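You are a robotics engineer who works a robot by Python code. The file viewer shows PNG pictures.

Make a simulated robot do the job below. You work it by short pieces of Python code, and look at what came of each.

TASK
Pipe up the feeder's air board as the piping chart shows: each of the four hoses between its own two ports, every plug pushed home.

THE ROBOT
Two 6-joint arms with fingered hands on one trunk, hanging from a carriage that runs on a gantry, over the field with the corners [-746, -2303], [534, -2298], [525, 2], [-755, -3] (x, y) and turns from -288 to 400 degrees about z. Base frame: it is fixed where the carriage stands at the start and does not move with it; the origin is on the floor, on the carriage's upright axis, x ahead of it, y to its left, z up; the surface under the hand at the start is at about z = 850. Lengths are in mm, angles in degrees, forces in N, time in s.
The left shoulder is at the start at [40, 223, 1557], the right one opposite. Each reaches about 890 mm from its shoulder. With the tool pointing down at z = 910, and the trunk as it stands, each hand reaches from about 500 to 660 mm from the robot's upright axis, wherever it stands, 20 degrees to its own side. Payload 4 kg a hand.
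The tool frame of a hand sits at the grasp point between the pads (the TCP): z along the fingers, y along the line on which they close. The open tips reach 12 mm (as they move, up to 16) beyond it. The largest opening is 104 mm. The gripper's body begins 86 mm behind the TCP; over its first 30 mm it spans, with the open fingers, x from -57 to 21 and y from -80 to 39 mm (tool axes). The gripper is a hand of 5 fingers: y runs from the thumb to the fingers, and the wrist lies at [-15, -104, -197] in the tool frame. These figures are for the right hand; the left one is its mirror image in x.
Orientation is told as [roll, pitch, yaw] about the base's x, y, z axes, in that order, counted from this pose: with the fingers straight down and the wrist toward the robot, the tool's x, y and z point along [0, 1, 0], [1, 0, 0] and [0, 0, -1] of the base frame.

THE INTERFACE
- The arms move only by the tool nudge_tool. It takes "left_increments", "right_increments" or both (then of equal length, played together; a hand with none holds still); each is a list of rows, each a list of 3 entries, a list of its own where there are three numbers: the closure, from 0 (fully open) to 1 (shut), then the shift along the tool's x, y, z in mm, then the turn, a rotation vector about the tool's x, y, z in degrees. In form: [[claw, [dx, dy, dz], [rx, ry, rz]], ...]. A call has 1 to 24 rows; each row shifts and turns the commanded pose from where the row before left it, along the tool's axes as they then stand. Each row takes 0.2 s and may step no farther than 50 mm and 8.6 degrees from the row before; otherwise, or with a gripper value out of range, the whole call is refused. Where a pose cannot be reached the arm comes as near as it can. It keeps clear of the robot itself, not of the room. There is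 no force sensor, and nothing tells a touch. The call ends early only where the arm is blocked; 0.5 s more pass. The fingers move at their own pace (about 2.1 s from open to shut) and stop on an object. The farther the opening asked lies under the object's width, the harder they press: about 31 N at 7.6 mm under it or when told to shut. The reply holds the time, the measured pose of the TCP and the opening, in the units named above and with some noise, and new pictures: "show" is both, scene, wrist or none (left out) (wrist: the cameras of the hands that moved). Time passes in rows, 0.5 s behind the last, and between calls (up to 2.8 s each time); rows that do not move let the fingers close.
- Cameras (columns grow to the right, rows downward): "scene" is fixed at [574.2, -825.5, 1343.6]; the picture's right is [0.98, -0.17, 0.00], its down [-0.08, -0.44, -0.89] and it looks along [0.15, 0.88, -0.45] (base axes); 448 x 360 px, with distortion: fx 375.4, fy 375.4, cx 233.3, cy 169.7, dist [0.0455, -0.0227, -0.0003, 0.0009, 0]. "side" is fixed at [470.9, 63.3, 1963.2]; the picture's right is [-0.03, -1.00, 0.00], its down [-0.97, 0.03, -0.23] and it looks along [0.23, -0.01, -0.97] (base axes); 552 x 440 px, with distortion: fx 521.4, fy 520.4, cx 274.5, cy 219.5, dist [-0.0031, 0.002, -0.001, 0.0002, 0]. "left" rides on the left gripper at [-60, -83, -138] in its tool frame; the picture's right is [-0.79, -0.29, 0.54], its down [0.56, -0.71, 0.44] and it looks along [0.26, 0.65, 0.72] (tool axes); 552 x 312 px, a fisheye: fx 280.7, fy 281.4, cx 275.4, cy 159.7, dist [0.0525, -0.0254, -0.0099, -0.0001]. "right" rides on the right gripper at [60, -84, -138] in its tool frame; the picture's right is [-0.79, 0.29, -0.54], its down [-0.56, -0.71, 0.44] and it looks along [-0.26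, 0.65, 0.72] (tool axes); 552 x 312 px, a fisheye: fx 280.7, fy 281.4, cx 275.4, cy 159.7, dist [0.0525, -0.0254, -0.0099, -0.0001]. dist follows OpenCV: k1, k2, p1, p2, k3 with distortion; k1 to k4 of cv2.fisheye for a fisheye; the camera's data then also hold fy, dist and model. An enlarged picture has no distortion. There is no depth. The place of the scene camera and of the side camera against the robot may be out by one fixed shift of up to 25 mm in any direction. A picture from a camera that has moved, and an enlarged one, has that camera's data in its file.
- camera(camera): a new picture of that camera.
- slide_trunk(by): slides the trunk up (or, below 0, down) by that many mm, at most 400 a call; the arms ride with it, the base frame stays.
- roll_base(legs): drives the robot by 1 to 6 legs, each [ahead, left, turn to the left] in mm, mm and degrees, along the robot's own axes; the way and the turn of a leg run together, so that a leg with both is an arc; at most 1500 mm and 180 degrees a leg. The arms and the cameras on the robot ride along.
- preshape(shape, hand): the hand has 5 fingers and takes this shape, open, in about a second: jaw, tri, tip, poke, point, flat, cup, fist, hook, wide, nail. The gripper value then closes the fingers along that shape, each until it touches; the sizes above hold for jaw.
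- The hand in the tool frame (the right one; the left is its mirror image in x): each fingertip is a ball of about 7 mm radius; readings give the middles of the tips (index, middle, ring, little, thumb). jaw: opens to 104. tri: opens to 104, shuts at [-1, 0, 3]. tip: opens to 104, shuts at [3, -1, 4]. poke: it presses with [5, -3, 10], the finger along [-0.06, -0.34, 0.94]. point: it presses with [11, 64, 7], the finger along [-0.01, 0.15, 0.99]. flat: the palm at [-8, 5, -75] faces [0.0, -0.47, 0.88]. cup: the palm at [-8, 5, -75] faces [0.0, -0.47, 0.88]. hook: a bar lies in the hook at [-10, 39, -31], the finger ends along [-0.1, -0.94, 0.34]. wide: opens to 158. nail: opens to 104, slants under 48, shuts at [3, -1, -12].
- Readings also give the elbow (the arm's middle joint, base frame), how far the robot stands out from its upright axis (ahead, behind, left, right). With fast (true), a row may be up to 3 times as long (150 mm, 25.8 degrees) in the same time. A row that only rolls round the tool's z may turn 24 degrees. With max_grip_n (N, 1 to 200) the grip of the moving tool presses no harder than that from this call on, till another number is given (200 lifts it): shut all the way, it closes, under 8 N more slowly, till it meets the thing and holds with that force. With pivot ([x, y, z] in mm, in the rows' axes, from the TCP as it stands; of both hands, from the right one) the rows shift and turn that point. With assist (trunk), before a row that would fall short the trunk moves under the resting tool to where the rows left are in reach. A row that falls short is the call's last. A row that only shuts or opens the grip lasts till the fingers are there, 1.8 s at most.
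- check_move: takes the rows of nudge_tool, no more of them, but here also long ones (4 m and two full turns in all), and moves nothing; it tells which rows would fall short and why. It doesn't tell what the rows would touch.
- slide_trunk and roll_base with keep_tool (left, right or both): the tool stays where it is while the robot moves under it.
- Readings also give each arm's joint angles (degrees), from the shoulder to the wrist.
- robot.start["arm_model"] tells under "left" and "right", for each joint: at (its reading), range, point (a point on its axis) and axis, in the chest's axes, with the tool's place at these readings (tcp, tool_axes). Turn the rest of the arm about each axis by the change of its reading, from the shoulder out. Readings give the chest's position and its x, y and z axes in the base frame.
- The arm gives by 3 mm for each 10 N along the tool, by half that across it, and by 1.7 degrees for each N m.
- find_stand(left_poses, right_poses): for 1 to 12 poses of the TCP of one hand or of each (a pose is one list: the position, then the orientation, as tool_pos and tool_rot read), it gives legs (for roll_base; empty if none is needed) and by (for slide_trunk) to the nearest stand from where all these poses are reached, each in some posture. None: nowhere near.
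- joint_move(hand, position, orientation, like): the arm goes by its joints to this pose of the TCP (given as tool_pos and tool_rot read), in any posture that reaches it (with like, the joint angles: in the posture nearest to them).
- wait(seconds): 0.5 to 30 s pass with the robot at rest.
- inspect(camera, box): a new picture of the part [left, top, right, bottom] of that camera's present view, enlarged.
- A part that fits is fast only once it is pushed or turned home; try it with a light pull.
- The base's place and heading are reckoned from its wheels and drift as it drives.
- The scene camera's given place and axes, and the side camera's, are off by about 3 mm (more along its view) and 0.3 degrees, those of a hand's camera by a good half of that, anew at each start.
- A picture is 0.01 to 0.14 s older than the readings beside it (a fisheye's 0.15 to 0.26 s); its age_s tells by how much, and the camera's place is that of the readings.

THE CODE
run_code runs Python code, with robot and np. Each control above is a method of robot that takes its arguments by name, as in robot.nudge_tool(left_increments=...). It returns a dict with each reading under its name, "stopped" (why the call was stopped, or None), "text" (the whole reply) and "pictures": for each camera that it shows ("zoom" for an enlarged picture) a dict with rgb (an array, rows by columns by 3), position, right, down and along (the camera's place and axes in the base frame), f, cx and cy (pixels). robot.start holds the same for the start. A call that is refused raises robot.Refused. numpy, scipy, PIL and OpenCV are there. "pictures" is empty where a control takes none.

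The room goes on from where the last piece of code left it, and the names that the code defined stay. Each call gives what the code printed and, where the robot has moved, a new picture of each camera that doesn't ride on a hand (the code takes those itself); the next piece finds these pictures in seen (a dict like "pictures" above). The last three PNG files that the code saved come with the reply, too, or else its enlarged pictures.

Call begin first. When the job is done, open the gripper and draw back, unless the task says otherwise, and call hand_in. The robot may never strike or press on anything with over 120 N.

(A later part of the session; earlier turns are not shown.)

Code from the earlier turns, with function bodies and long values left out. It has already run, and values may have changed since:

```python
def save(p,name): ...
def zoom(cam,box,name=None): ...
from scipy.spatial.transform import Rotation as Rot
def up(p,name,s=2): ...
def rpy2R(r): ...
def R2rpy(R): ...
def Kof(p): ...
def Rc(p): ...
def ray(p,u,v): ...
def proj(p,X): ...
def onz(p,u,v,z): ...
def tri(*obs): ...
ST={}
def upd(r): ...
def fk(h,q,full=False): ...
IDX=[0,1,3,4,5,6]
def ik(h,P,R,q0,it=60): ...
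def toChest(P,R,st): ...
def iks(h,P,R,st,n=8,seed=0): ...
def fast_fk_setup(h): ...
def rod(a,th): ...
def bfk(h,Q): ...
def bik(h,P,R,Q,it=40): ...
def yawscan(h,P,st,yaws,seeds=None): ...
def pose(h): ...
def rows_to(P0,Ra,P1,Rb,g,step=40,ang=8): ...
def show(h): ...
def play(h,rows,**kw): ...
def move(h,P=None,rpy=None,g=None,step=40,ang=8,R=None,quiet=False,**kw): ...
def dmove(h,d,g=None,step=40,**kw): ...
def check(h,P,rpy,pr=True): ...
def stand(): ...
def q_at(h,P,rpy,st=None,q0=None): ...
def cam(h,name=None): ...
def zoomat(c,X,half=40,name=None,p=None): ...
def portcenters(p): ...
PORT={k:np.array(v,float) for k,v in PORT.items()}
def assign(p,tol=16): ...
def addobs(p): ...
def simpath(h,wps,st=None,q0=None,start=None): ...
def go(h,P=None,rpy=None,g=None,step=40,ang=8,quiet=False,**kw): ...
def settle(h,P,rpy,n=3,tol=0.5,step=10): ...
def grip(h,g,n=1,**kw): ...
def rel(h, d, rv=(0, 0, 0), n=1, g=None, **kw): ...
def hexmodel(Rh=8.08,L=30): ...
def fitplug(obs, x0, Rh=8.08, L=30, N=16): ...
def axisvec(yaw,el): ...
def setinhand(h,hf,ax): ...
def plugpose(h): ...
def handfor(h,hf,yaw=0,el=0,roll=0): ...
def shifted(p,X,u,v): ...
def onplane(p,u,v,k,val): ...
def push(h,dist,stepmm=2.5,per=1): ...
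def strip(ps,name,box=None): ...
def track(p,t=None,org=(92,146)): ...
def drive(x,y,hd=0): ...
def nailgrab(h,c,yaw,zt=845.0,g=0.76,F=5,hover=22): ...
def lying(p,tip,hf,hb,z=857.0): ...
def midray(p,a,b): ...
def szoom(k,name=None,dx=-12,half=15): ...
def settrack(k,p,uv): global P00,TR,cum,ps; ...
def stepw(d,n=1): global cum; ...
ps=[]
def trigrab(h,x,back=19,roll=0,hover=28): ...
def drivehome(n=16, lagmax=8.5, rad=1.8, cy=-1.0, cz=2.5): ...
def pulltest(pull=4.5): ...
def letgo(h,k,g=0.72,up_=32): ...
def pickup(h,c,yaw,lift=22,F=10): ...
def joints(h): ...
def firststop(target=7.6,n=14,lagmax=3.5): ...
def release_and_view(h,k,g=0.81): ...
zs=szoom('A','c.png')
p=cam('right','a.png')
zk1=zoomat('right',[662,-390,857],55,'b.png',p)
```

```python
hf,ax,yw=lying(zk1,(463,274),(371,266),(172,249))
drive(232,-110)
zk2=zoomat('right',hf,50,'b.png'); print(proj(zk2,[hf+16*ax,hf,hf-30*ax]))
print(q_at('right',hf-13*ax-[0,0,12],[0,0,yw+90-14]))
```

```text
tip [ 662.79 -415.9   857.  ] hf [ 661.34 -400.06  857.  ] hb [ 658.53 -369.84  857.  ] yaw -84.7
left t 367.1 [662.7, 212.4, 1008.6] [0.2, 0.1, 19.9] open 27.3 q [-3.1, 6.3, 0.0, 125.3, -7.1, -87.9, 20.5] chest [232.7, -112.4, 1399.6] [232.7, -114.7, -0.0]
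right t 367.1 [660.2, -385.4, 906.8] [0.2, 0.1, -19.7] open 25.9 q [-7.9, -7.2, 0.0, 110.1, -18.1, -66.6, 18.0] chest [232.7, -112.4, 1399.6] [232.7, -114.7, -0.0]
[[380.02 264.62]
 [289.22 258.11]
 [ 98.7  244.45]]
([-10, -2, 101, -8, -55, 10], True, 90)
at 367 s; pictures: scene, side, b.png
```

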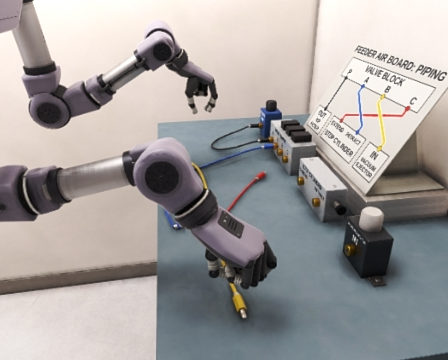

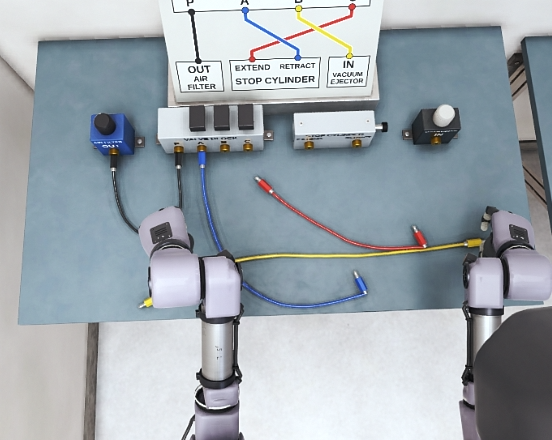

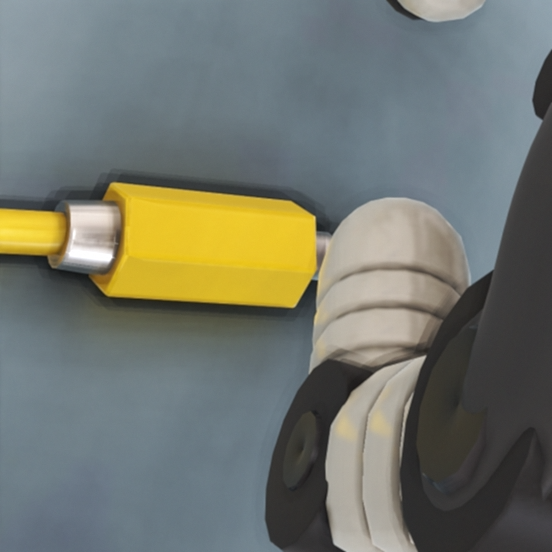

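```python
hf=onz(zk2,293,254,857)
pickup('right',hf-13*ax,yw+90-14,lift=10)
P,_=pose('right'); go('right',P+[5,-55,0],[0,0,25],step=10,ang=5)
zoomat('scene',P+[5,-55,10],40,'a.png');
```

```text
right t 369.9 [662.2, -391.6, 845.0] [0.0, -0.4, -8.6] open 26.1 q [-9.2, -1.8, 0.0, 101.1, -7.6, -54.9, 9.8] chest [232.4, -112.2, 1399.8] [232.7, -114.7, -0.0]
right opening 13.9 [[6.0, 10.8, -13.2], [-10.4, -3.6, -49.4], [-26.3, -7.4, -56.9], [-42.1, -10.5, -63.3], [1.7, -16.9, -13.3]]
right opening 9.2 [[7.0, 8.9, -12.9], [-9.8, -1.7, -59.0], [-26.9, -3.9, -65.0], [-43.5, -7.1, -69.5], [0.3, -15.4, -13.2]]
right t 373.0 [661.8, -390.0, 856.7] [0.0, -0.4, -8.7] open 9.1 q [-9.3, -1.9, 0.0, 103.5, -7.6, -57.2, 9.4] chest [232.4, -112.1, 1399.7] [232.7, -114.7, -0.0]
[[7.0, 8.9, -12.9], [-9.8, -1.7, -59.0], [-26.9, -3.9, -65.0], [-43.5, -7.1, -69.5], [0.3, -15.4, -13.2]]
right t 375.1 [667.7, -445.8, 856.3] [-0.3, 0.1, 24.9] open 9.1 q [-6.8, 19.9, 0.0, 102.1, 34.1, -60.2, -24.5] chest [232.4, -112.1, 1399.7] [232.8, -114.7, -0.0]
at 375 s; pictures: scene, side, a.png
```

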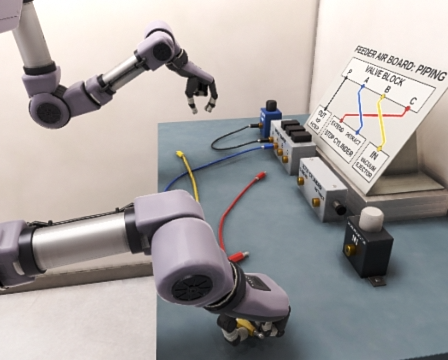

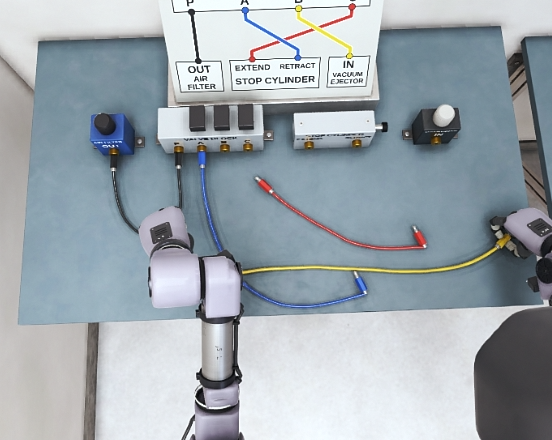

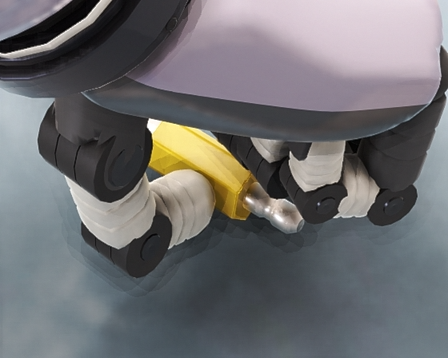

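```python
go('right',[678,-440,856],[0,0,-14],step=10,ang=5)
P,_=pose('right'); rel('right',[0,0,846-P[2]],n=2); grip('right',0.76,2); rel('right',[0,0,60],n=4)
go('right',[560,-400,985],[0,0,0],step=30)
upd(robot.preshape(shape='nail',hand='left')); grip('left',0.76,2)
zoom('side',[130,220,270,332],'b.png');
```

```text
right t 377.2 [676.7, -440.1, 858.3] [0.4, 0.1, -13.9] open 8.0 q [-6.7, 5.7, 0.0, 100.0, -4.3, -57.6, 17.4] chest [232.3, -112.2, 1399.7] [232.7, -114.7, -0.0]
right opening 27.8 [[7.9, 18.9, -12.5], [-9.9, -3.7, -47.7], [-26.2, -7.4, -55.2], [-41.6, -9.6, -61.4], [0.9, -20.7, -12.9]]
right t 382.5 [560.8, -399.2, 985.1] [-0.1, 0.0, 0.1] open 27.3 q [-23.8, 7.1, 0.0, 139.4, 3.8, -78.5, 5.3] chest [232.6, -112.0, 1399.7] [232.8, -114.6, -0.0]
left opening 24.6 [[-8.2, 19.2, -11.9], [10.4, -4.8, -46.7], [25.5, -6.8, -55.0], [42.2, -8.2, -62.2], [-1.1, -20.7, -12.8]]
at 386 s; pictures: scene, side, b.png
```

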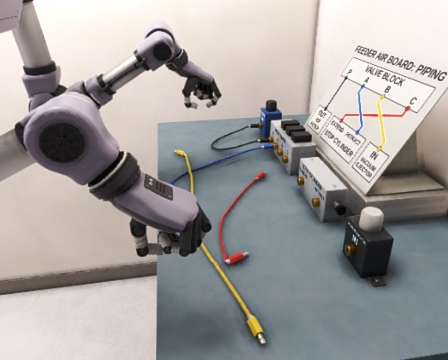

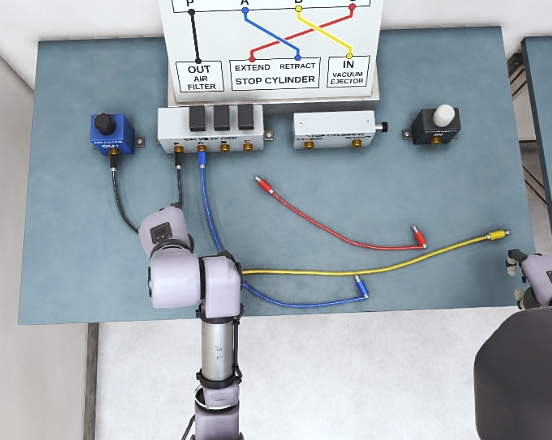

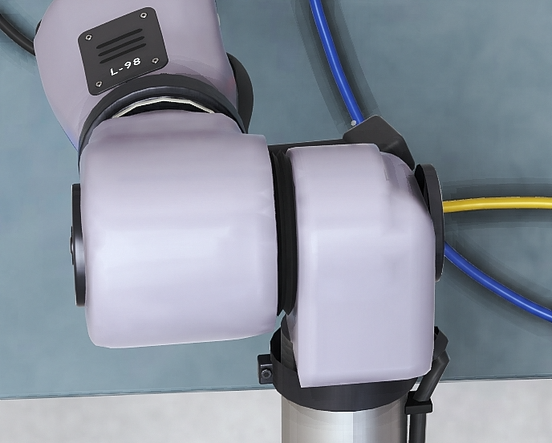

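```python
print(simpath('left',[([595,295,905],[0,0,35])]))
go('left',[595,295,905],[0,0,35],step=30); upd(robot.wait(seconds=0.5))
p=cam('left','a.png'); zk1=zoomat('left',[595,255,857],60,'b.png',p)
```

```text
(True, [-21, 9, 115, -8, -83, 25], [-7, 20, 124, -7, -67, 48], 73)
left t 387.3 [593.3, 294.1, 906.3] [-0.1, 0.3, 34.8] open 24.5 q [-21.4, 20.7, 0.0, 115.8, -7.4, -67.1, 48.9] chest [232.4, -112.1, 1399.7] [232.8, -114.7, -0.0]
at 388 s; pictures: scene, side, a.png, b.png
```

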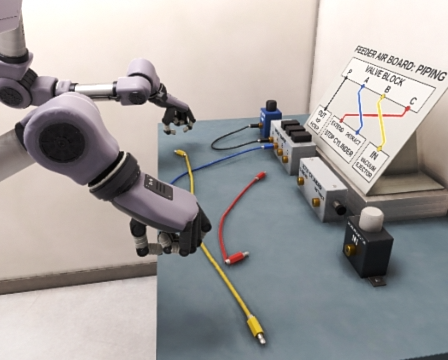

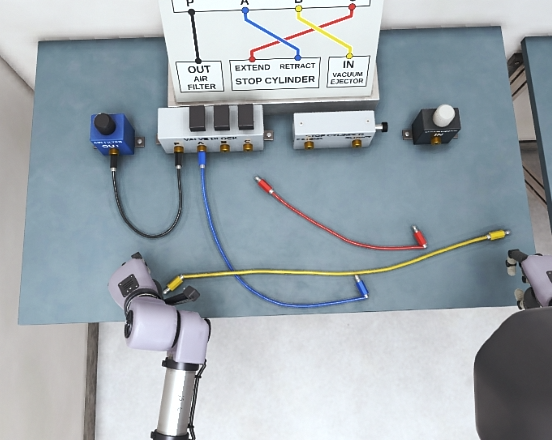

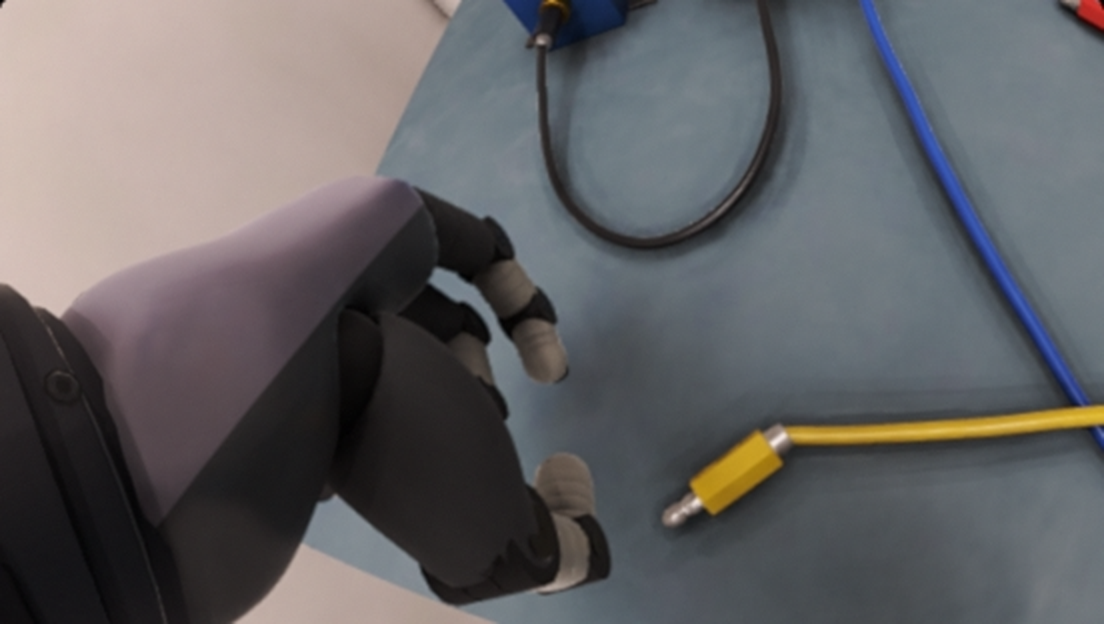

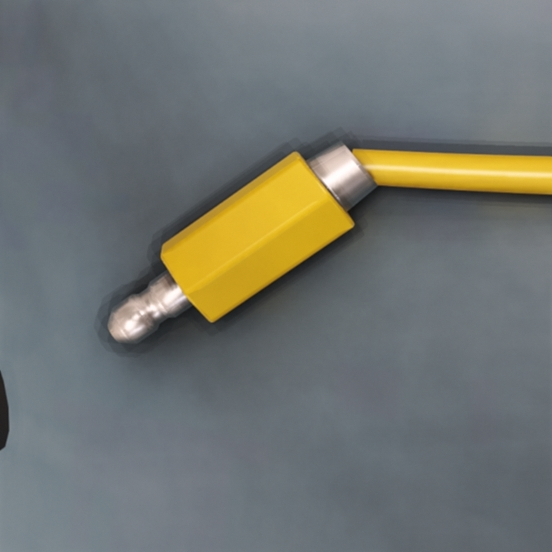

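```python
hf,ax,yw=lying(zk1,(112,334),(186,287),(326,188))
sw=hf-36*ax; print(sw)
pickup('left',hf-13*ax,yw-90+14,lift=10)
P,R=pose('left'); y0=ST['left_tool_rot'][2]; tot=-8-yw
for f in (0.33,0.66,1.0):
    Rz=Rot.from_euler('z',tot*f,degrees=True).as_matrix(); s=np.array([sw[0],sw[1],P[2]])
    go('left',s+Rz@(P-s)+np.array([15,0,0])*f,[0,0,y0+tot*f],step=10,ang=7)
P,_=pose('left'); rel('left',[0,0,846-P[2]],n=2); grip('left',0.76,2); rel('left',[0,0,70],n=4)
go('left',[640,200,990],[0,0,30],step=30)
```

```text
tip [576.28 276.69 857.  ] hf [586.22 264.13 857.  ] hb [605.81 241.67 857.  ] yaw 130.1
[609.64 236.87 857.  ]
left t 391.1 [591.8, 258.3, 844.7] [0.0, 0.0, 54.4] open 24.7 q [-15.7, 3.7, 0.0, 101.7, -29.0, -66.6, 63.4] chest [232.4, -112.0, 1399.8] [232.7, -114.7, -0.0]
left opening 13.6 [[-6.3, 11.4, -13.4], [10.1, -4.3, -50.3], [26.5, -7.0, -57.4], [42.4, -9.4, -62.9], [0.4, -15.9, -13.8]]
left opening 10.3 [[-7.3, 9.1, -13.1], [9.6, -2.5, -57.4], [27.1, -5.2, -64.6], [43.1, -6.3, -69.9], [1.1, -14.5, -12.4]]
left t 394.1 [591.3, 257.0, 856.6] [-0.1, 0.1, 54.3] open 9.9 q [-15.9, 3.8, 0.0, 104.1, -28.4, -68.6, 62.2] chest [232.4, -112.1, 1399.7] [232.7, -114.7, -0.0]
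[[-7.3, 9.1, -13.1], [10.1, -2.6, -59.1], [26.6, -3.7, -65.5], [43.1, -6.3, -69.9], [0.7, -13.5, -13.2]]
left t 395.9 [615.0, 264.5, 857.6] [-0.1, 0.0, 8.3] open 9.3 q [-19.0, 19.7, 0.0, 107.7, 7.6, -52.2, 18.6] chest [232.3, -112.1, 1399.7] [232.7, -114.7, -0.0]
left t 397.8 [640.1, 254.5, 857.6] [-0.1, -0.1, -36.4] open 9.2 q [-10.5, 31.3, 0.0, 101.7, 51.7, -58.1, -36.2] chest [232.3, -112.0, 1399.7] [232.8, -114.7, -0.0]
left t 399.9 [652.7, 233.3, 855.9] [0.2, 0.0, -84.2] open 8.6 q [7.9, 26.8, 0.0, 85.0, 63.3, -90.3, -84.9] chest [232.3, -112.1, 1399.7] [232.7, -114.7, -0.0]
left opening 26.9 [[-7.5, 19.1, -12.4], [9.7, -4.2, -48.5], [26.0, -7.5, -56.1], [42.3, -9.4, -61.7], [-0.3, -20.9, -13.3]]
left t 407.5 [640.8, 199.8, 989.0] [-0.3, -0.1, 29.8] open 25.3 q [-6.7, -2.2, 0.0, 124.3, -19.1, -84.2, 25.5] chest [232.4, -112.1, 1399.7] [232.8, -114.7, -0.0]
at 407 s; pictures: scene, side
```

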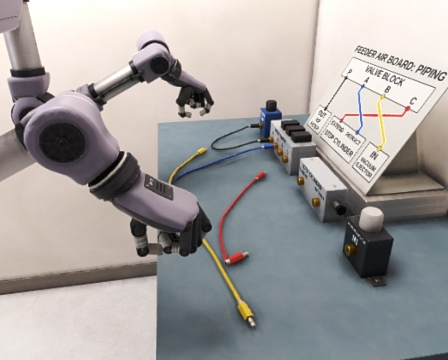

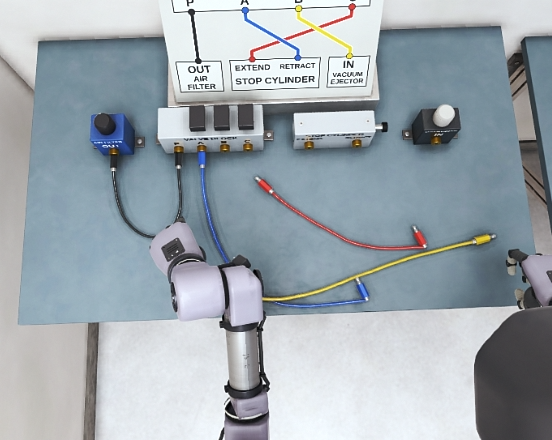

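```python
drive(310,-250)
go('left',[700,250,960],[0,0,80],step=30)
go('left',[635,240,905],[0,0,105],step=25); upd(robot.wait(seconds=0.5))
p=cam('left','a.png'); zk1=zoomat('left',[655,238,857],60,'b.png',p)
zoomat('scene',[620,150,857],45,'c.png');
```

```text
left t 410.1 [717.2, 65.1, 988.9] [-0.3, -0.1, 29.6] open 25.3 q [-6.7, -2.0, 0.0, 124.3, -19.0, -84.2, 25.3] chest [309.9, -248.2, 1398.0] [309.5, -244.5, -0.4]
right t 410.1 [636.9, -533.2, 985.7] [0.2, 0.2, 0.0] open 27.3 q [-23.8, 7.1, 0.0, 139.4, 3.9, -78.7, 5.4] chest [309.9, -248.2, 1398.0] [309.5, -244.5, -0.4]
left t 412.2 [700.2, 250.8, 959.5] [0.1, -0.1, 80.3] open 25.3 q [-3.6, 25.9, 0.0, 106.3, -11.0, -97.6, 81.5] chest [310.0, -248.0, 1398.0] [309.5, -244.5, -0.4]
left t 414.2 [634.9, 241.8, 905.5] [-0.2, 0.0, 104.5] open 25.3 q [-8.3, 21.2, 0.0, 102.4, -14.9, -103.9, 103.8] chest [309.9, -248.1, 1398.0] [309.5, -244.5, -0.4]
at 415 s; pictures: scene, side, a.png, b.png, c.png
```

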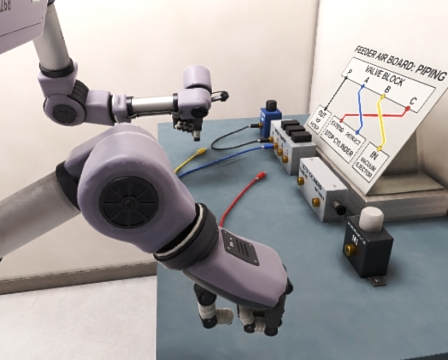

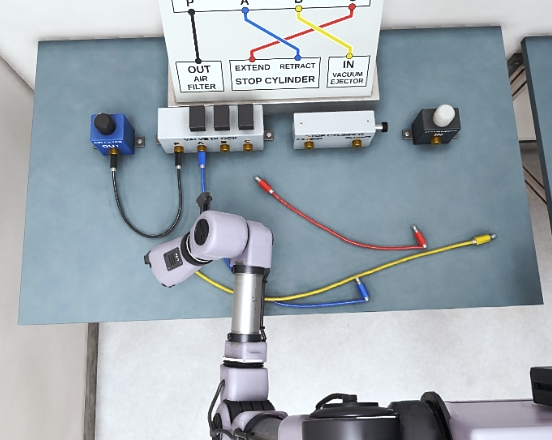

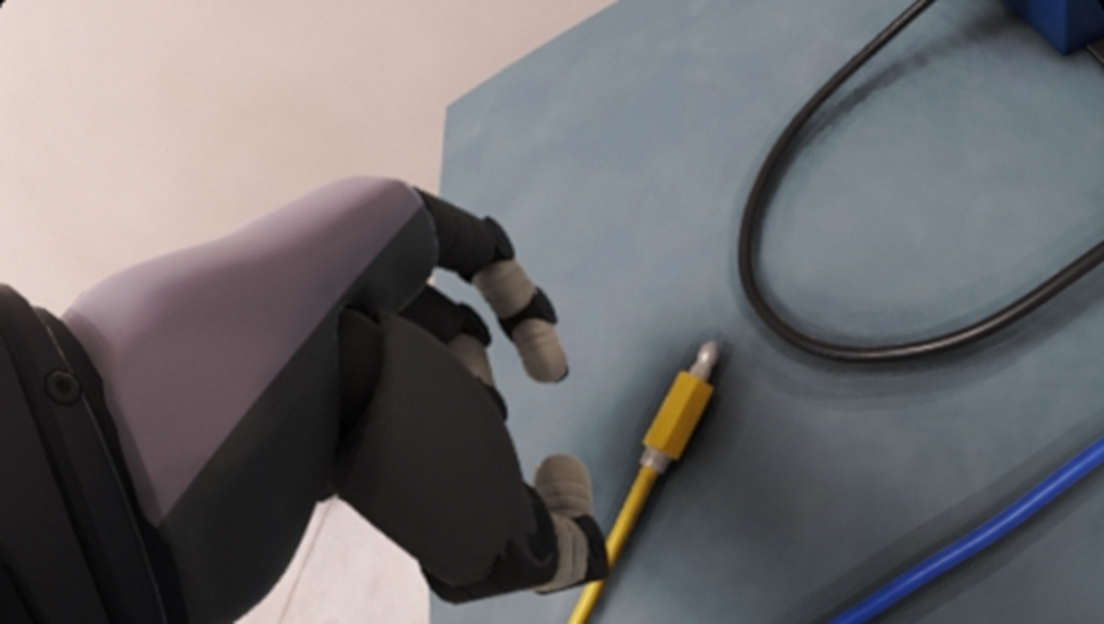

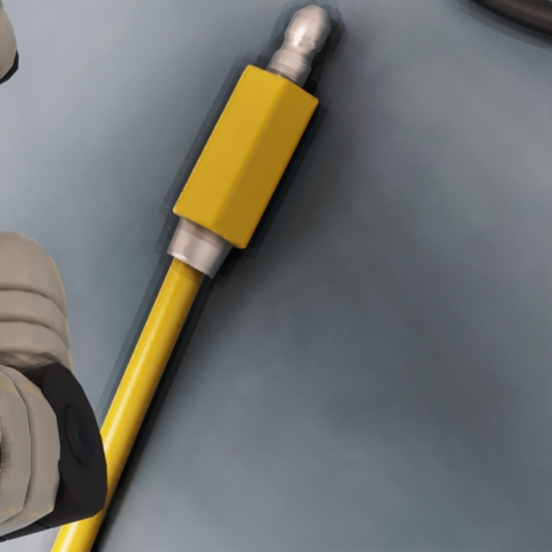

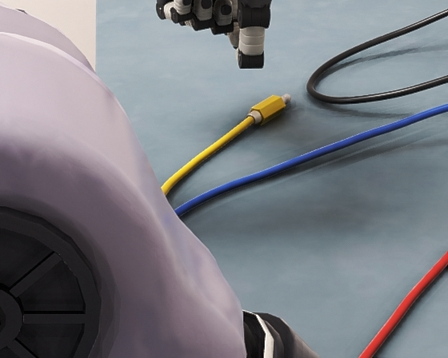

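```python
hf,ax,yw=lying(zk1,(314,7),(284,83),(210,229))
def search(h,poses,xs,ys,hs,zs_,seed=[10,10,0,80,-20,-90,100],top=8):
    sts=[(x,y,hd,z) for x in xs for y in ys for hd in hs for z in zs_]; PP=[];RR=[]
    for st in sts:
        for P,rp in poses:
            a,b=toChest(P,rpy2R(rp),st); PP.append(a);RR.append(b)
    Q,ok,mg,sv=bik(h,np.array(PP),np.array(RR),np.tile(np.array(seed,float),(len(PP),1)),it=35)
    sc=np.where(ok,np.minimum(np.minimum(mg,Q[:,1]+9),sv/6),-99).reshape(len(sts),-1); best=np.argsort(-sc.min(1))[:top]
    for i in best: print(sts[i],round(sc[i].min(),1),[Q[i*len(poses)+j][IDX].round().astype(int).tolist() for j in range(len(poses))])
pk=hf-16*ax-[0,0,12]
search('left',[(pk,[0,0,yw+95]),(pk+[0,0,45],[0,0,yw+95])],range(200,401,40),range(-350,-49,50),[0,10,20],[1400,1450,1500,1550])
print('with B')
search('left',[(pk,[0,0,yw+95]),(pk+[0,0,45],[0,0,yw+95]),([848,144,874],[0,-4,110]),([858,144,887],[0,0,90])],range(280,441,40),range(-400,-149,50),[0,10,20],[1400,1450,1500])
```

```text
tip [677.09 279.08 857.  ] hf [668.04 266.28 857.  ] hb [648.46 243.65 857.  ] yaw 51.1
(400, -150, 0, 1550) 14.4 [[2, 6, 57, -15, -90, 149], [-3, 6, 71, -14, -99, 146]]
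(400, -250, 10, 1500) 13.3 [[11, 9, 54, -17, -91, 136], [7, 11, 67, -16, -100, 133]]
(400, -200, 0, 1550) 13.0 [[3, 11, 53, -11, -87, 146], [-2, 12, 68, -9, -97, 144]]
(400, -300, 0, 1500) 12.8 [[2, 22, 58, -1, -90, 139], [-2, 26, 72, 3, -99, 140]]
(360, -250, 0, 1500) 12.4 [[8, 16, 56, -7, -93, 141], [3, 19, 69, -4, -103, 140]]
(360, -200, 10, 1500) 12.2 [[16, 3, 49, -22, -92, 139], [12, 4, 63, -22, -101, 135]]
(400, -300, 20, 1450) 12.1 [[22, 6, 49, -25, -92, 127], [19, 7, 61, -24, -101, 122]]
(400, -200, 10, 1500) 11.9 [[8, 4, 60, -21, -94, 138], [5, 5, 72, -21, -103, 135]]
with B
(440, -300, 0, 1500) 13.8 [[-6, 24, 66, 2, -91, 141], [-10, 28, 79, 7, -99, 143], [14, 6, 53, -33, -83, 117], [6, 8, 67, -30, -75, 98]]
(440, -350, 0, 1500) 12.1 [[-2, 28, 57, 5, -85, 138], [-8, 32, 71, 10, -94, 140], [15, 11, 49, -29, -79, 115], [8, 13, 63, -25, -72, 96]]
(440, -350, 0, 1450) 12.0 [[-8, 33, 73, 11, -95, 140], [-13, 39, 84, 18, -102, 144], [12, 12, 64, -27, -89, 110], [5, 15, 76, -22, -81, 92]]
(400, -350, 0, 1450) 11.8 [[0, 30, 65, 6, -95, 137], [-4, 35, 77, 12, -103, 139], [20, 11, 52, -29, -86, 111], [13, 14, 66, -24, -78, 92]]
(440, -350, 10, 1450) 11.7 [[7, 22, 63, -6, -94, 129], [4, 25, 74, -3, -103, 129], [22, 3, 51, -38, -83, 107], [15, 5, 65, -33, -75, 86]]
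(440, -400, 0, 1450) 11.3 [[-4, 36, 62, 13, -89, 135], [-10, 42, 75, 20, -97, 139], [14, 17, 59, -23, -85, 109], [7, 21, 71, -17, -77, 91]]
(440, -400, 10, 1450) 10.9 [[13, 26, 51, -4, -88, 126], [8, 29, 64, -1, -97, 125], [25, 7, 45, -35, -78, 106], [18, 10, 60, -28, -72, 85]]
(400, -300, 0, 1500) 10.2 [[2, 22, 58, -1, -90, 139], [-2, 26, 72, 3, -99, 140], [23, 5, 40, -35, -79, 119], [14, 7, 57, -32, -72, 99]]
at 415 s; pictures: none, as the robot has not moved
```

```python
go('right',[640,-560,1040],[0,0,-45],step=30); p=cam('right','a.png')
go('right',[660,-580,1080],[0,0,-90],step=30); p2=cam('right','b.png')
go('right',[637,-533,1000],[0,0,0],step=30)
```

```text
Traceback (most recent call last):
  File "code101", line 2, in <module>
    go('right',[640,-560,1040],[0,0,-45],step=30); p=cam('right','a.png')
    ~~^^^^^^^^^^^^^^^^^^^^^^^^^^^^^^^^^^^^^^^^^^^
  File "code15", line 16, in go
    if 'every row is in reach' not in r['text']: raise RuntimeError(r['text'])
                                                 ^^^^^^^^^^^^^^^^^^^^^^^^^^^^^
RuntimeError: right hand would fall short: row 6 (row 6: the arm would meet the robot's body; short by 6.0 mm and 5.0 degrees; the last pose is in reach with the trunk moved by 50.0 mm; with assist the robot looks for a place from which the rows are in reach)
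right fingertips at the last pose, as now bent (base frame): [[659.0, -568.0, 1052.0], [630.0, -564.0, 1088.0], [616.0, -573.0, 1095.0], [604.0, -583.0, 1102.0], [627.0, -545.0, 1053.0]]
at 415 s; pictures: scene, side
```

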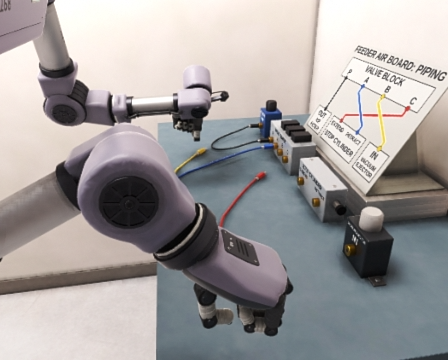

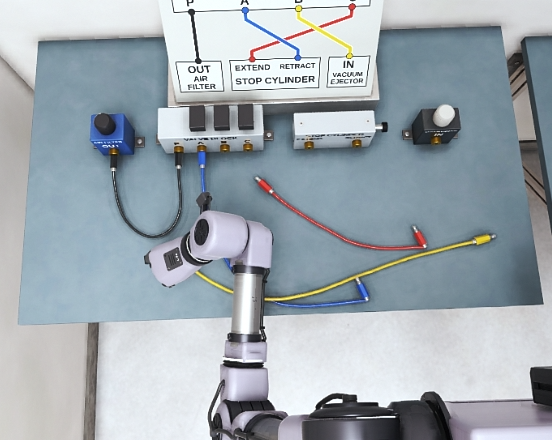

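```python
cam('right','c.png')
print(simpath('right',[([680,-660,1020],[0,0,-45]),([680,-700,1020],[0,0,-95])]))
go('right',[680,-660,1020],[0,0,-45],step=30); p=cam('right','a.png')
go('right',[680,-700,1020],[0,0,-95],step=30); p2=cam('right','b.png')
go('right',[680,-660,1020],[0,0,-45],step=30); go('right',[637,-533,1000],[0,0,0],step=30)
```

```text
(False, [-23, 9, 114, -23, -115, 14], [3, 24, 139, 1, -80, 83], 51)
right t 416.4 [680.4, -662.1, 1020.5] [0.3, 0.0, -45.0] open 27.3 q [-12.9, 25.4, 0.0, 130.0, -5.0, -93.1, 54.7] chest [309.9, -248.0, 1398.0] [309.5, -244.5, -0.4]
Traceback (most recent call last):
  File "code102", line 5, in <module>
    go('right',[680,-700,1020],[0,0,-95],step=30); p2=cam('right','b.png')
    ~~^^^^^^^^^^^^^^^^^^^^^^^^^^^^^^^^^^^^^^^^^^^
  File "code15", line 16, in go
    if 'every row is in reach' not in r['text']: raise RuntimeError(r['text'])
                                                 ^^^^^^^^^^^^^^^^^^^^^^^^^^^^^
RuntimeError: right hand would fall short: row 7 (row 7: joint 5 at its end (1 is at the shoulder); short by 2.0 mm and 3.0 degrees; the last pose is in reach with the trunk moved by -50.0 mm; with assist the robot looks for a place from which the rows are in reach)
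right fingertips at the last pose, as now bent (base frame): [[686.0, -718.0, 1031.0], [670.0, -693.0, 1067.0], [655.0, -688.0, 1074.0], [639.0, -684.0, 1081.0], [683.0, -678.0, 1032.0]]
at 416 s; pictures: scene, side, c.png, a.png
```

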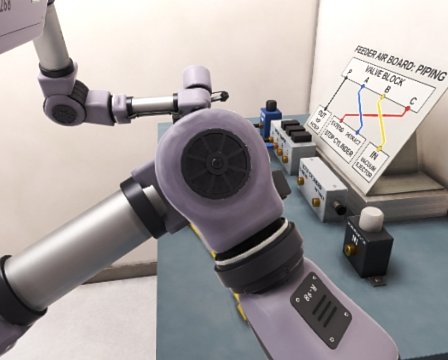

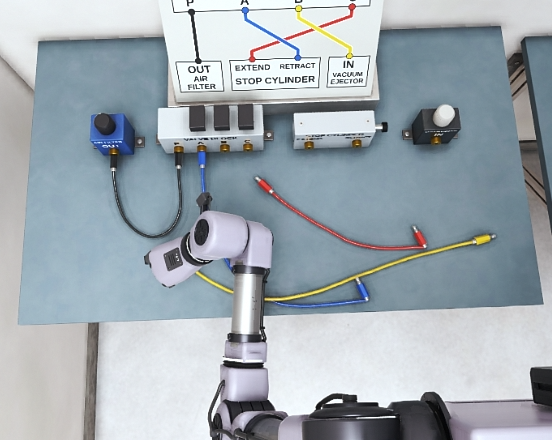

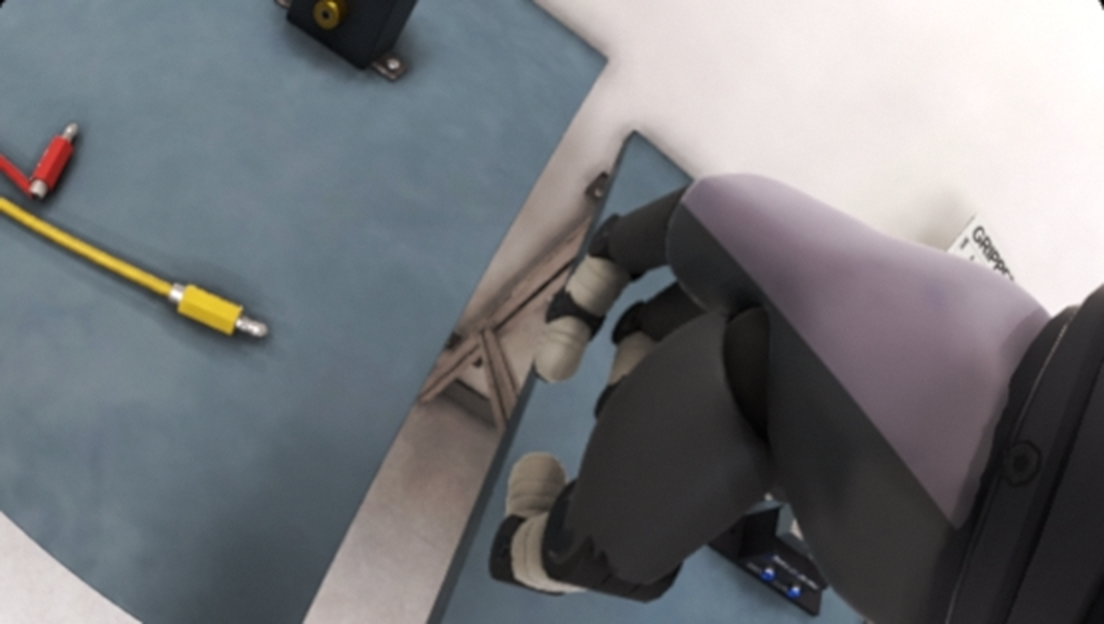

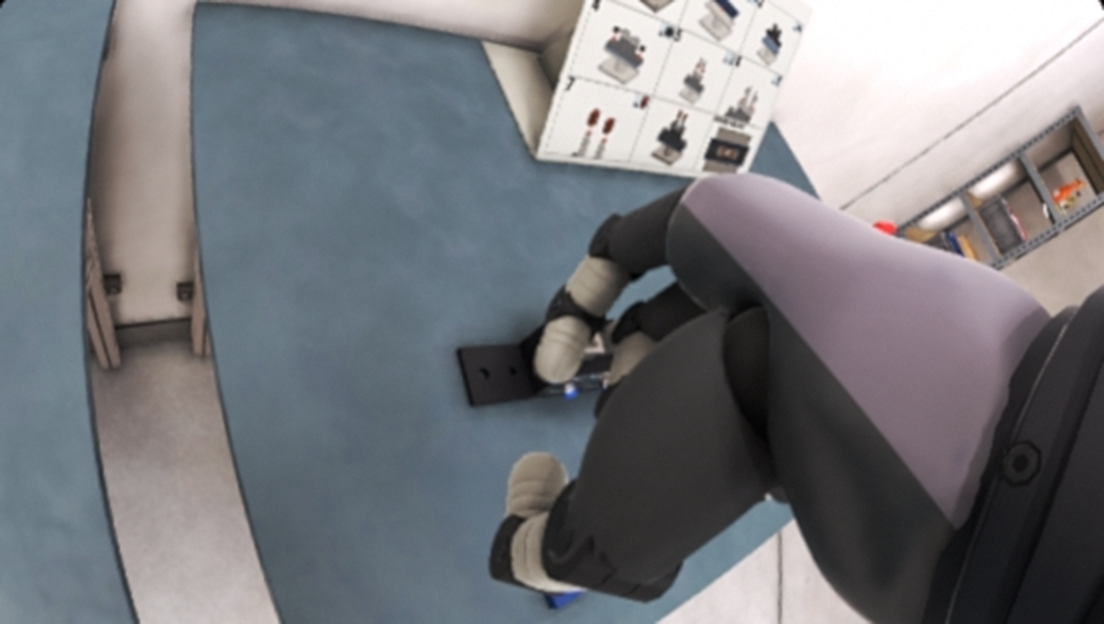

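```python
go('right',[637,-533,1000],[0,0,0],step=30)
upd(robot.slide_trunk(by=85)); drive(420,-300)
go('right',[690,-565,950],[0,0,0],step=30)
print(simpath('left',[([660,250,960],[0,0,125]),([640,245,895],[0,0,146])]))
go('left',[660,250,950],[0,0,120],step=30)
go('left',[640,240,890],[0,0,144],step=20); upd(robot.wait(seconds=0.5))
p=cam('left','a.png'); zk1=zoomat('left',hf-10*ax,55,'b.png',p)
```

```text
right t 418.8 [637.1, -530.0, 998.6] [-0.3, -0.1, -0.3] open 27.3 q [-22.6, 4.6, 0.0, 141.5, 2.0, -81.7, 3.4] chest [309.9, -248.0, 1398.0] [309.5, -244.5, -0.4]
left t 422.9 [745.7, 185.1, 991.3] [-0.2, 0.0, 104.5] open 25.3 q [-8.3, 21.2, 0.0, 102.5, -14.9, -104.0, 103.8] chest [420.1, -303.6, 1483.2] [418.9, -299.9, -0.2]
right t 422.9 [746.6, -586.7, 1082.8] [-0.2, 0.3, -0.2] open 27.3 q [-22.5, 5.3, 0.0, 141.5, 2.7, -82.2, 4.0] chest [420.1, -303.6, 1483.2] [418.9, -299.9, -0.2]
right t 424.4 [688.5, -565.3, 951.1] [-0.2, 0.2, -0.1] open 27.3 q [-36.1, -3.1, 0.0, 124.5, -1.3, -51.6, -2.4] chest [420.2, -303.6, 1483.2] [418.9, -299.9, -0.2]
(True, [-20, 25, 85, -10, -105, 110], [-11, 36, 103, 9, -104, 144], 68)
left t 425.7 [659.3, 249.9, 950.3] [0.0, -0.2, 119.9] open 25.3 q [-20.6, 34.0, 0.0, 100.1, 2.5, -100.2, 126.4] chest [420.1, -303.6, 1483.2] [418.9, -299.9, -0.2]
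left t 426.9 [641.1, 238.9, 889.3] [0.2, 0.2, 144.4] open 25.3 q [-12.4, 28.1, 0.0, 84.5, 6.8, -102.4, 142.8] chest [420.2, -303.5, 1483.2] [418.9, -299.9, -0.2]
at 427 s; pictures: scene, side, a.png, b.png
```

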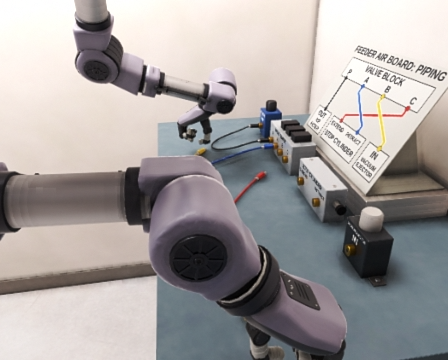

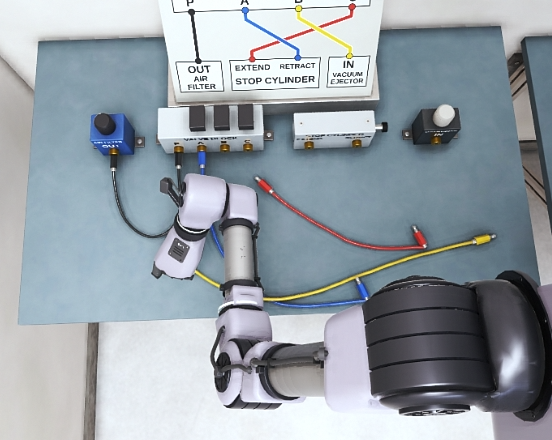

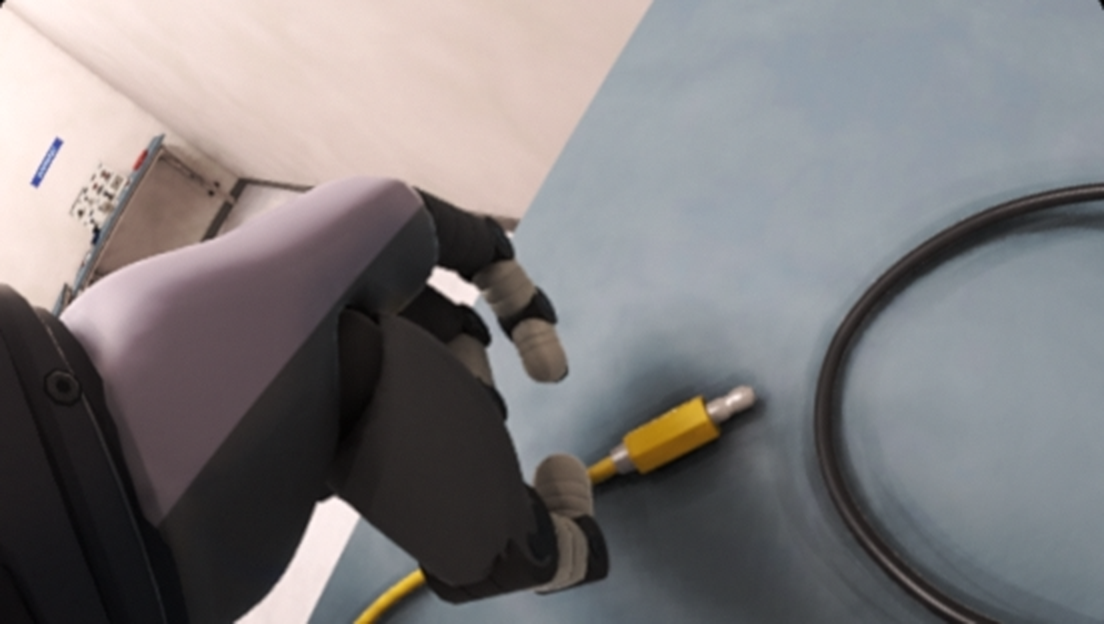

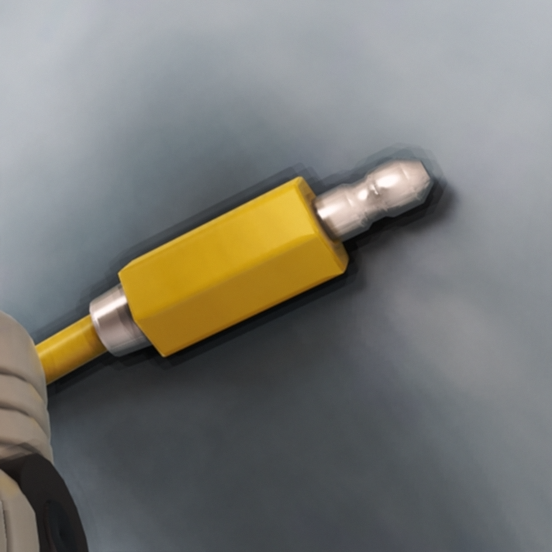

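```python
hf,ax,yw=lying(zk1,(426,177),(324,222),(141,313))
pickup('left',hf-17*ax,yw+90+10,lift=56,F=14)
zh=zoomat('left',hf+[0,0,60],55,'a.png')
go('left',[790,225,910],[0,0,138],step=10,ang=4)
```

```text
tip [679.06 278.6  857.  ] hf [668.55 267.37 857.  ] hb [648.78 244.06 857.  ] yaw 48.8
left t 429.7 [655.8, 251.5, 843.8] [-0.1, -0.1, 148.9] open 25.7 q [-3.4, 24.8, 0.0, 66.8, 3.7, -94.8, 143.0] chest [420.1, -303.5, 1483.3] [418.9, -299.9, -0.2]
left opening 14.1 [[-7.0, 11.6, -12.4], [9.8, -4.1, -49.1], [26.1, -7.4, -56.4], [41.8, -8.9, -63.2], [-1.1, -15.8, -15.0]]
left opening 10.0 [[-6.5, 9.9, -13.1], [10.2, -1.9, -58.0], [26.0, -5.3, -65.3], [43.0, -7.3, -70.4], [1.2, -14.0, -12.9]]
left t 434.2 [654.6, 251.0, 903.8] [0.0, 0.0, 148.9] open 9.5 q [-9.1, 30.1, 0.0, 82.8, 10.0, -105.4, 145.4] chest [420.1, -303.5, 1483.2] [418.9, -299.9, -0.2]
[[-6.5, 9.9, -13.1], [10.6, -2.1, -59.5], [27.4, -4.0, -64.9], [42.7, -6.9, -70.9], [1.2, -14.0, -12.9]]
left t 437.7 [789.0, 224.0, 909.0] [-0.2, 0.0, 138.0] open 8.8 q [14.1, 19.0, 0.0, 61.0, -9.6, -100.4, 129.8] chest [420.0, -303.6, 1483.2] [418.9, -299.9, -0.2]
at 438 s; pictures: scene, side, a.png
```

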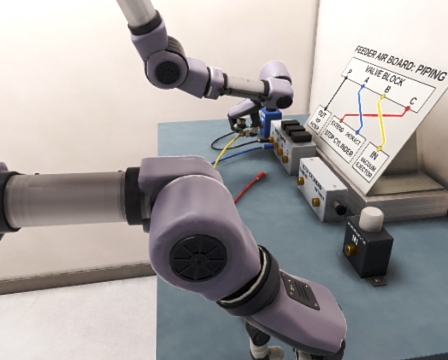

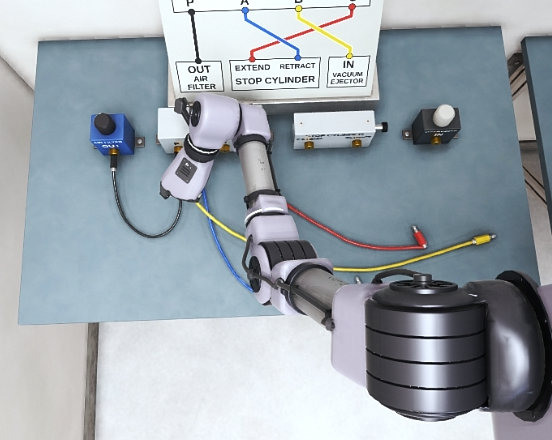

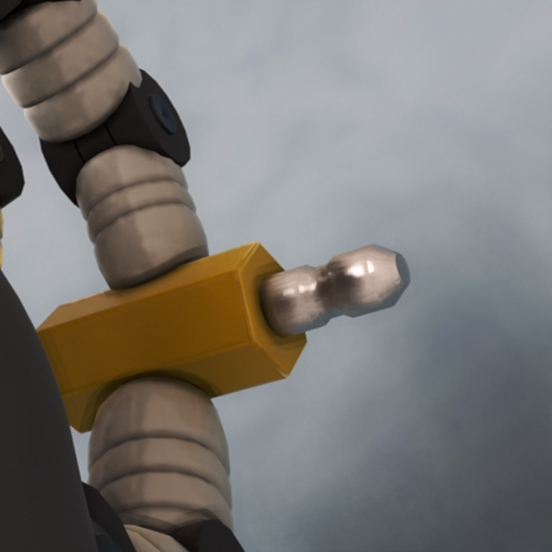

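```python
go('left',[790,142,908],[0,0,112],step=10,ang=4)
go('left',[783,143,874],[0,-3,110],step=10,ang=4); upd(robot.wait(seconds=0.5))
P,R=pose('left'); p=cam('left')
zh=zoomat('left',P+R@[-19,-8,-12],55,'a.png',p)
PORT['B']=np.array([876,142,885.3]); zo=zoomat('left',PORT['B'],40,'b.png',p)
zs=zoomat('scene',PORT['B']-[35,0,0],22,'c.png')
```

```text
left t 439.9 [790.6, 143.0, 907.1] [0.0, -0.2, 112.2] open 8.8 q [3.7, 9.3, 0.0, 77.3, -25.2, -94.9, 111.7] chest [420.1, -303.6, 1483.2] [418.9, -299.9, -0.2]
left t 441.2 [784.3, 142.3, 872.7] [0.1, -2.7, 110.1] open 8.7 q [3.7, 7.5, 0.0, 69.7, -29.7, -88.2, 113.7] chest [420.2, -303.5, 1483.2] [418.9, -299.8, -0.2]
at 442 s; pictures: scene, side, a.png, b.png, c.png
```

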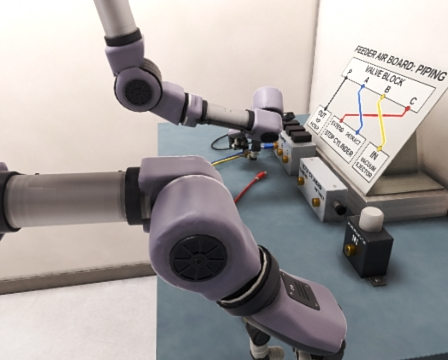

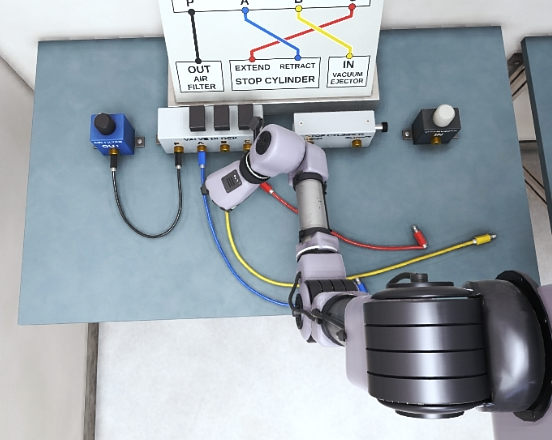

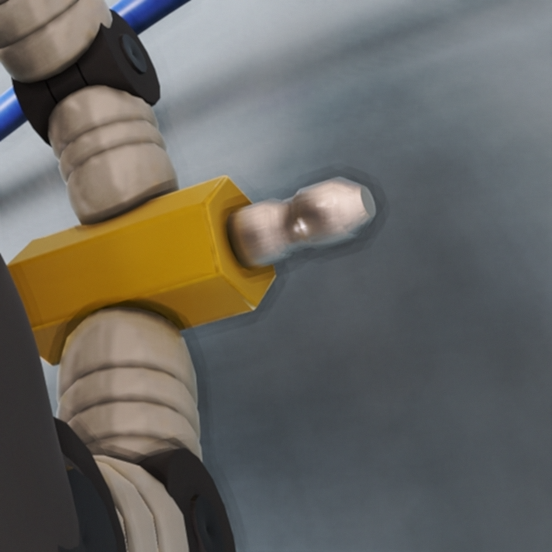

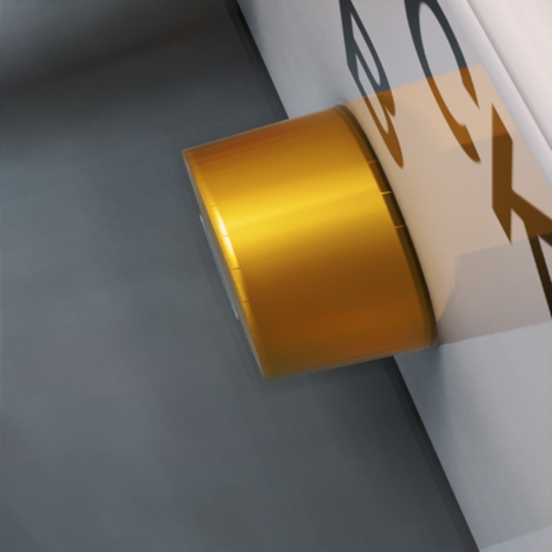

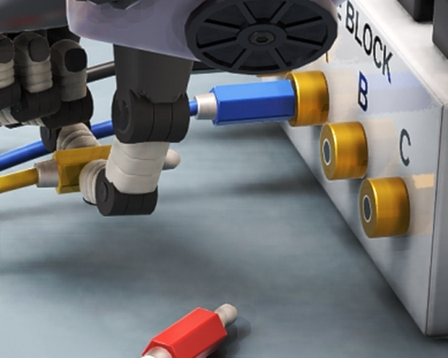

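```python
pc=midray(zo,(182,152),(265,379)); PORT['B']=onz(zo,*pc,885.3); print(PORT['B'])
zs2,off=shifted(zs,PORT['B'],326.5,151); print(off)
o=[(zh,'tip',368,203),(zh,'f',226,176),(zh,'f',207,203),(zh,'f',219,273),(zh,'f',254,310),(zh,'f',276,274),(zh,'b',33,240),(zh,'b',7,265),(zs2,'tip',180,158),(zs2,'fe',37,175)]
x,e=fitplug(o,[*(P+R@[-19,-8,-12]),0,3],Rh=7.5); print(x,e)
def approach(h,k,x,roll=0,gap=20):
    setinhand(h,x[:3],axisvec(x[3],x[4]))
    T,rp=handfor(h,PORT[k]-[gap+12,0,0],roll=roll); print(T,rp); go(h,T,rp,step=8,ang=3,quiet=True)
    Ps=[]
    for i in range(1): upd(robot.wait(seconds=0.5)); Ps.append(pose(h)[0])
    zh=zoomat(h,plugpose(h)[0],55,'a.png'); hf,ax=plugpose(h); print('hand cam: predicted tip, wanted',proj(zh,[hf+16*ax,[hf[0]+16,*PORT[k][1:]]]))
    rel(h,(T-np.mean(Ps,0))*[1,0.6,0.6]+[12,0,0],n=3); show(h)
    zs=szoom(k,'b.png'); print(plugpose(h),'scene: port, tip, ferrule',proj(zs,[PORT[k],PORT[k]-[gap-16,0,0],PORT[k]-[gap+37,0,0]]))
    return zh,zs
zh,zs=approach('left','B',x,roll=4)
```

```text
[874.46 143.57 885.3 ]
[-2.76 -2.86 -8.04]
[803.3  142.36 887.51   0.43   3.14  17.31] 0.45333092901686894
in hand (array([-18.26,  -5.68, -15.26]), array([-0.94, -0.33, -0.07]))
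[822.28 143.82 871.48] [  2.66  -5.18 109.44]
hand cam: predicted tip, wanted [[399.3  229.72]
 [406.43 237.74]]
left t 444.5 [834.5, 144.0, 872.7] [2.4, -5.0, 109.6] open 8.6 q [15.3, 6.3, 0.0, 53.5, -33.0, -86.1, 114.1] chest [420.2, -303.6, 1483.2] [418.9, -299.9, -0.2]
(array([854.61, 143.82, 886.63]), array([1.  , 0.  , 0.01])) scene: port, tip, ferrule [[279.77 185.61]
 [264.02 186.76]
 [ 53.72 202.1 ]]
at 445 s; pictures: scene, side, a.png, b.png
```

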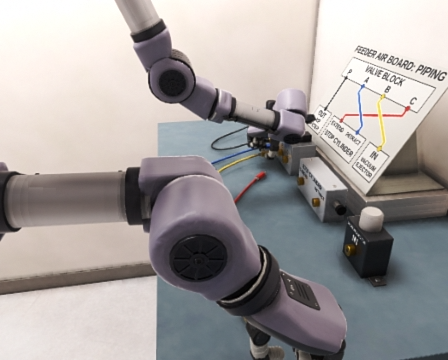

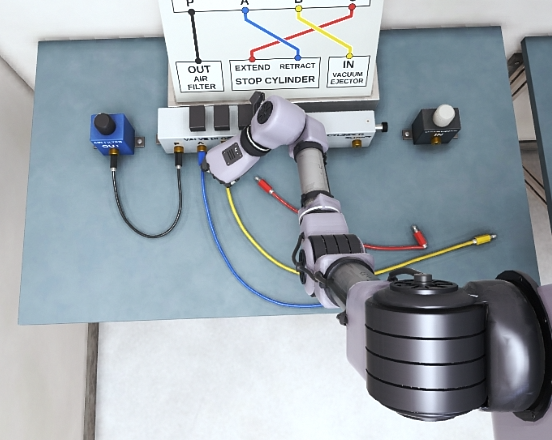

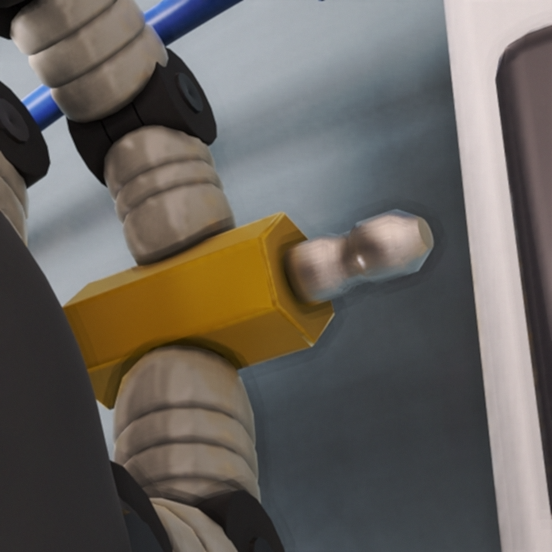

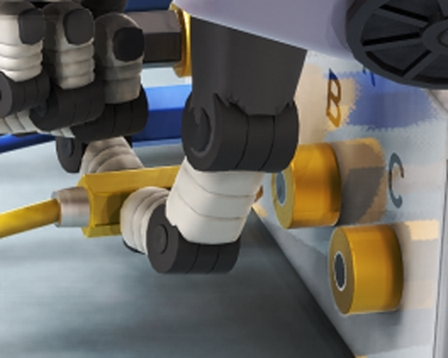

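```python
rel('left',[-42,0,0],n=4); upd(robot.wait(seconds=0.5)); show('left')
p=cam('left'); P,R=pose('left'); print(R.T@(p['position']-P))
zh=zoomat('left',plugpose('left')[0],55,'a.png',p); zo=zoomat('left',PORT['B'],40,'b.png',p); print(p['position'],zh['position'],zo['position'])
zs=szoom('B','c.png',dx=-35,half=22)
```

```text
left t 446.5 [792.2, 144.8, 871.8] [2.8, -5.2, 109.4] open 8.4 q [7.3, 6.9, 0.0, 64.0, -32.2, -88.9, 112.8] chest [420.1, -303.5, 1483.2] [418.9, -299.9, -0.2]
[ -59.82  -83.55 -140.43]
[ 886.8   76.7 1001. ] [ 886.8   76.7 1001. ] [ 886.8   76.7 1001. ]
at 446 s; pictures: scene, side, a.png, b.png, c.png
```

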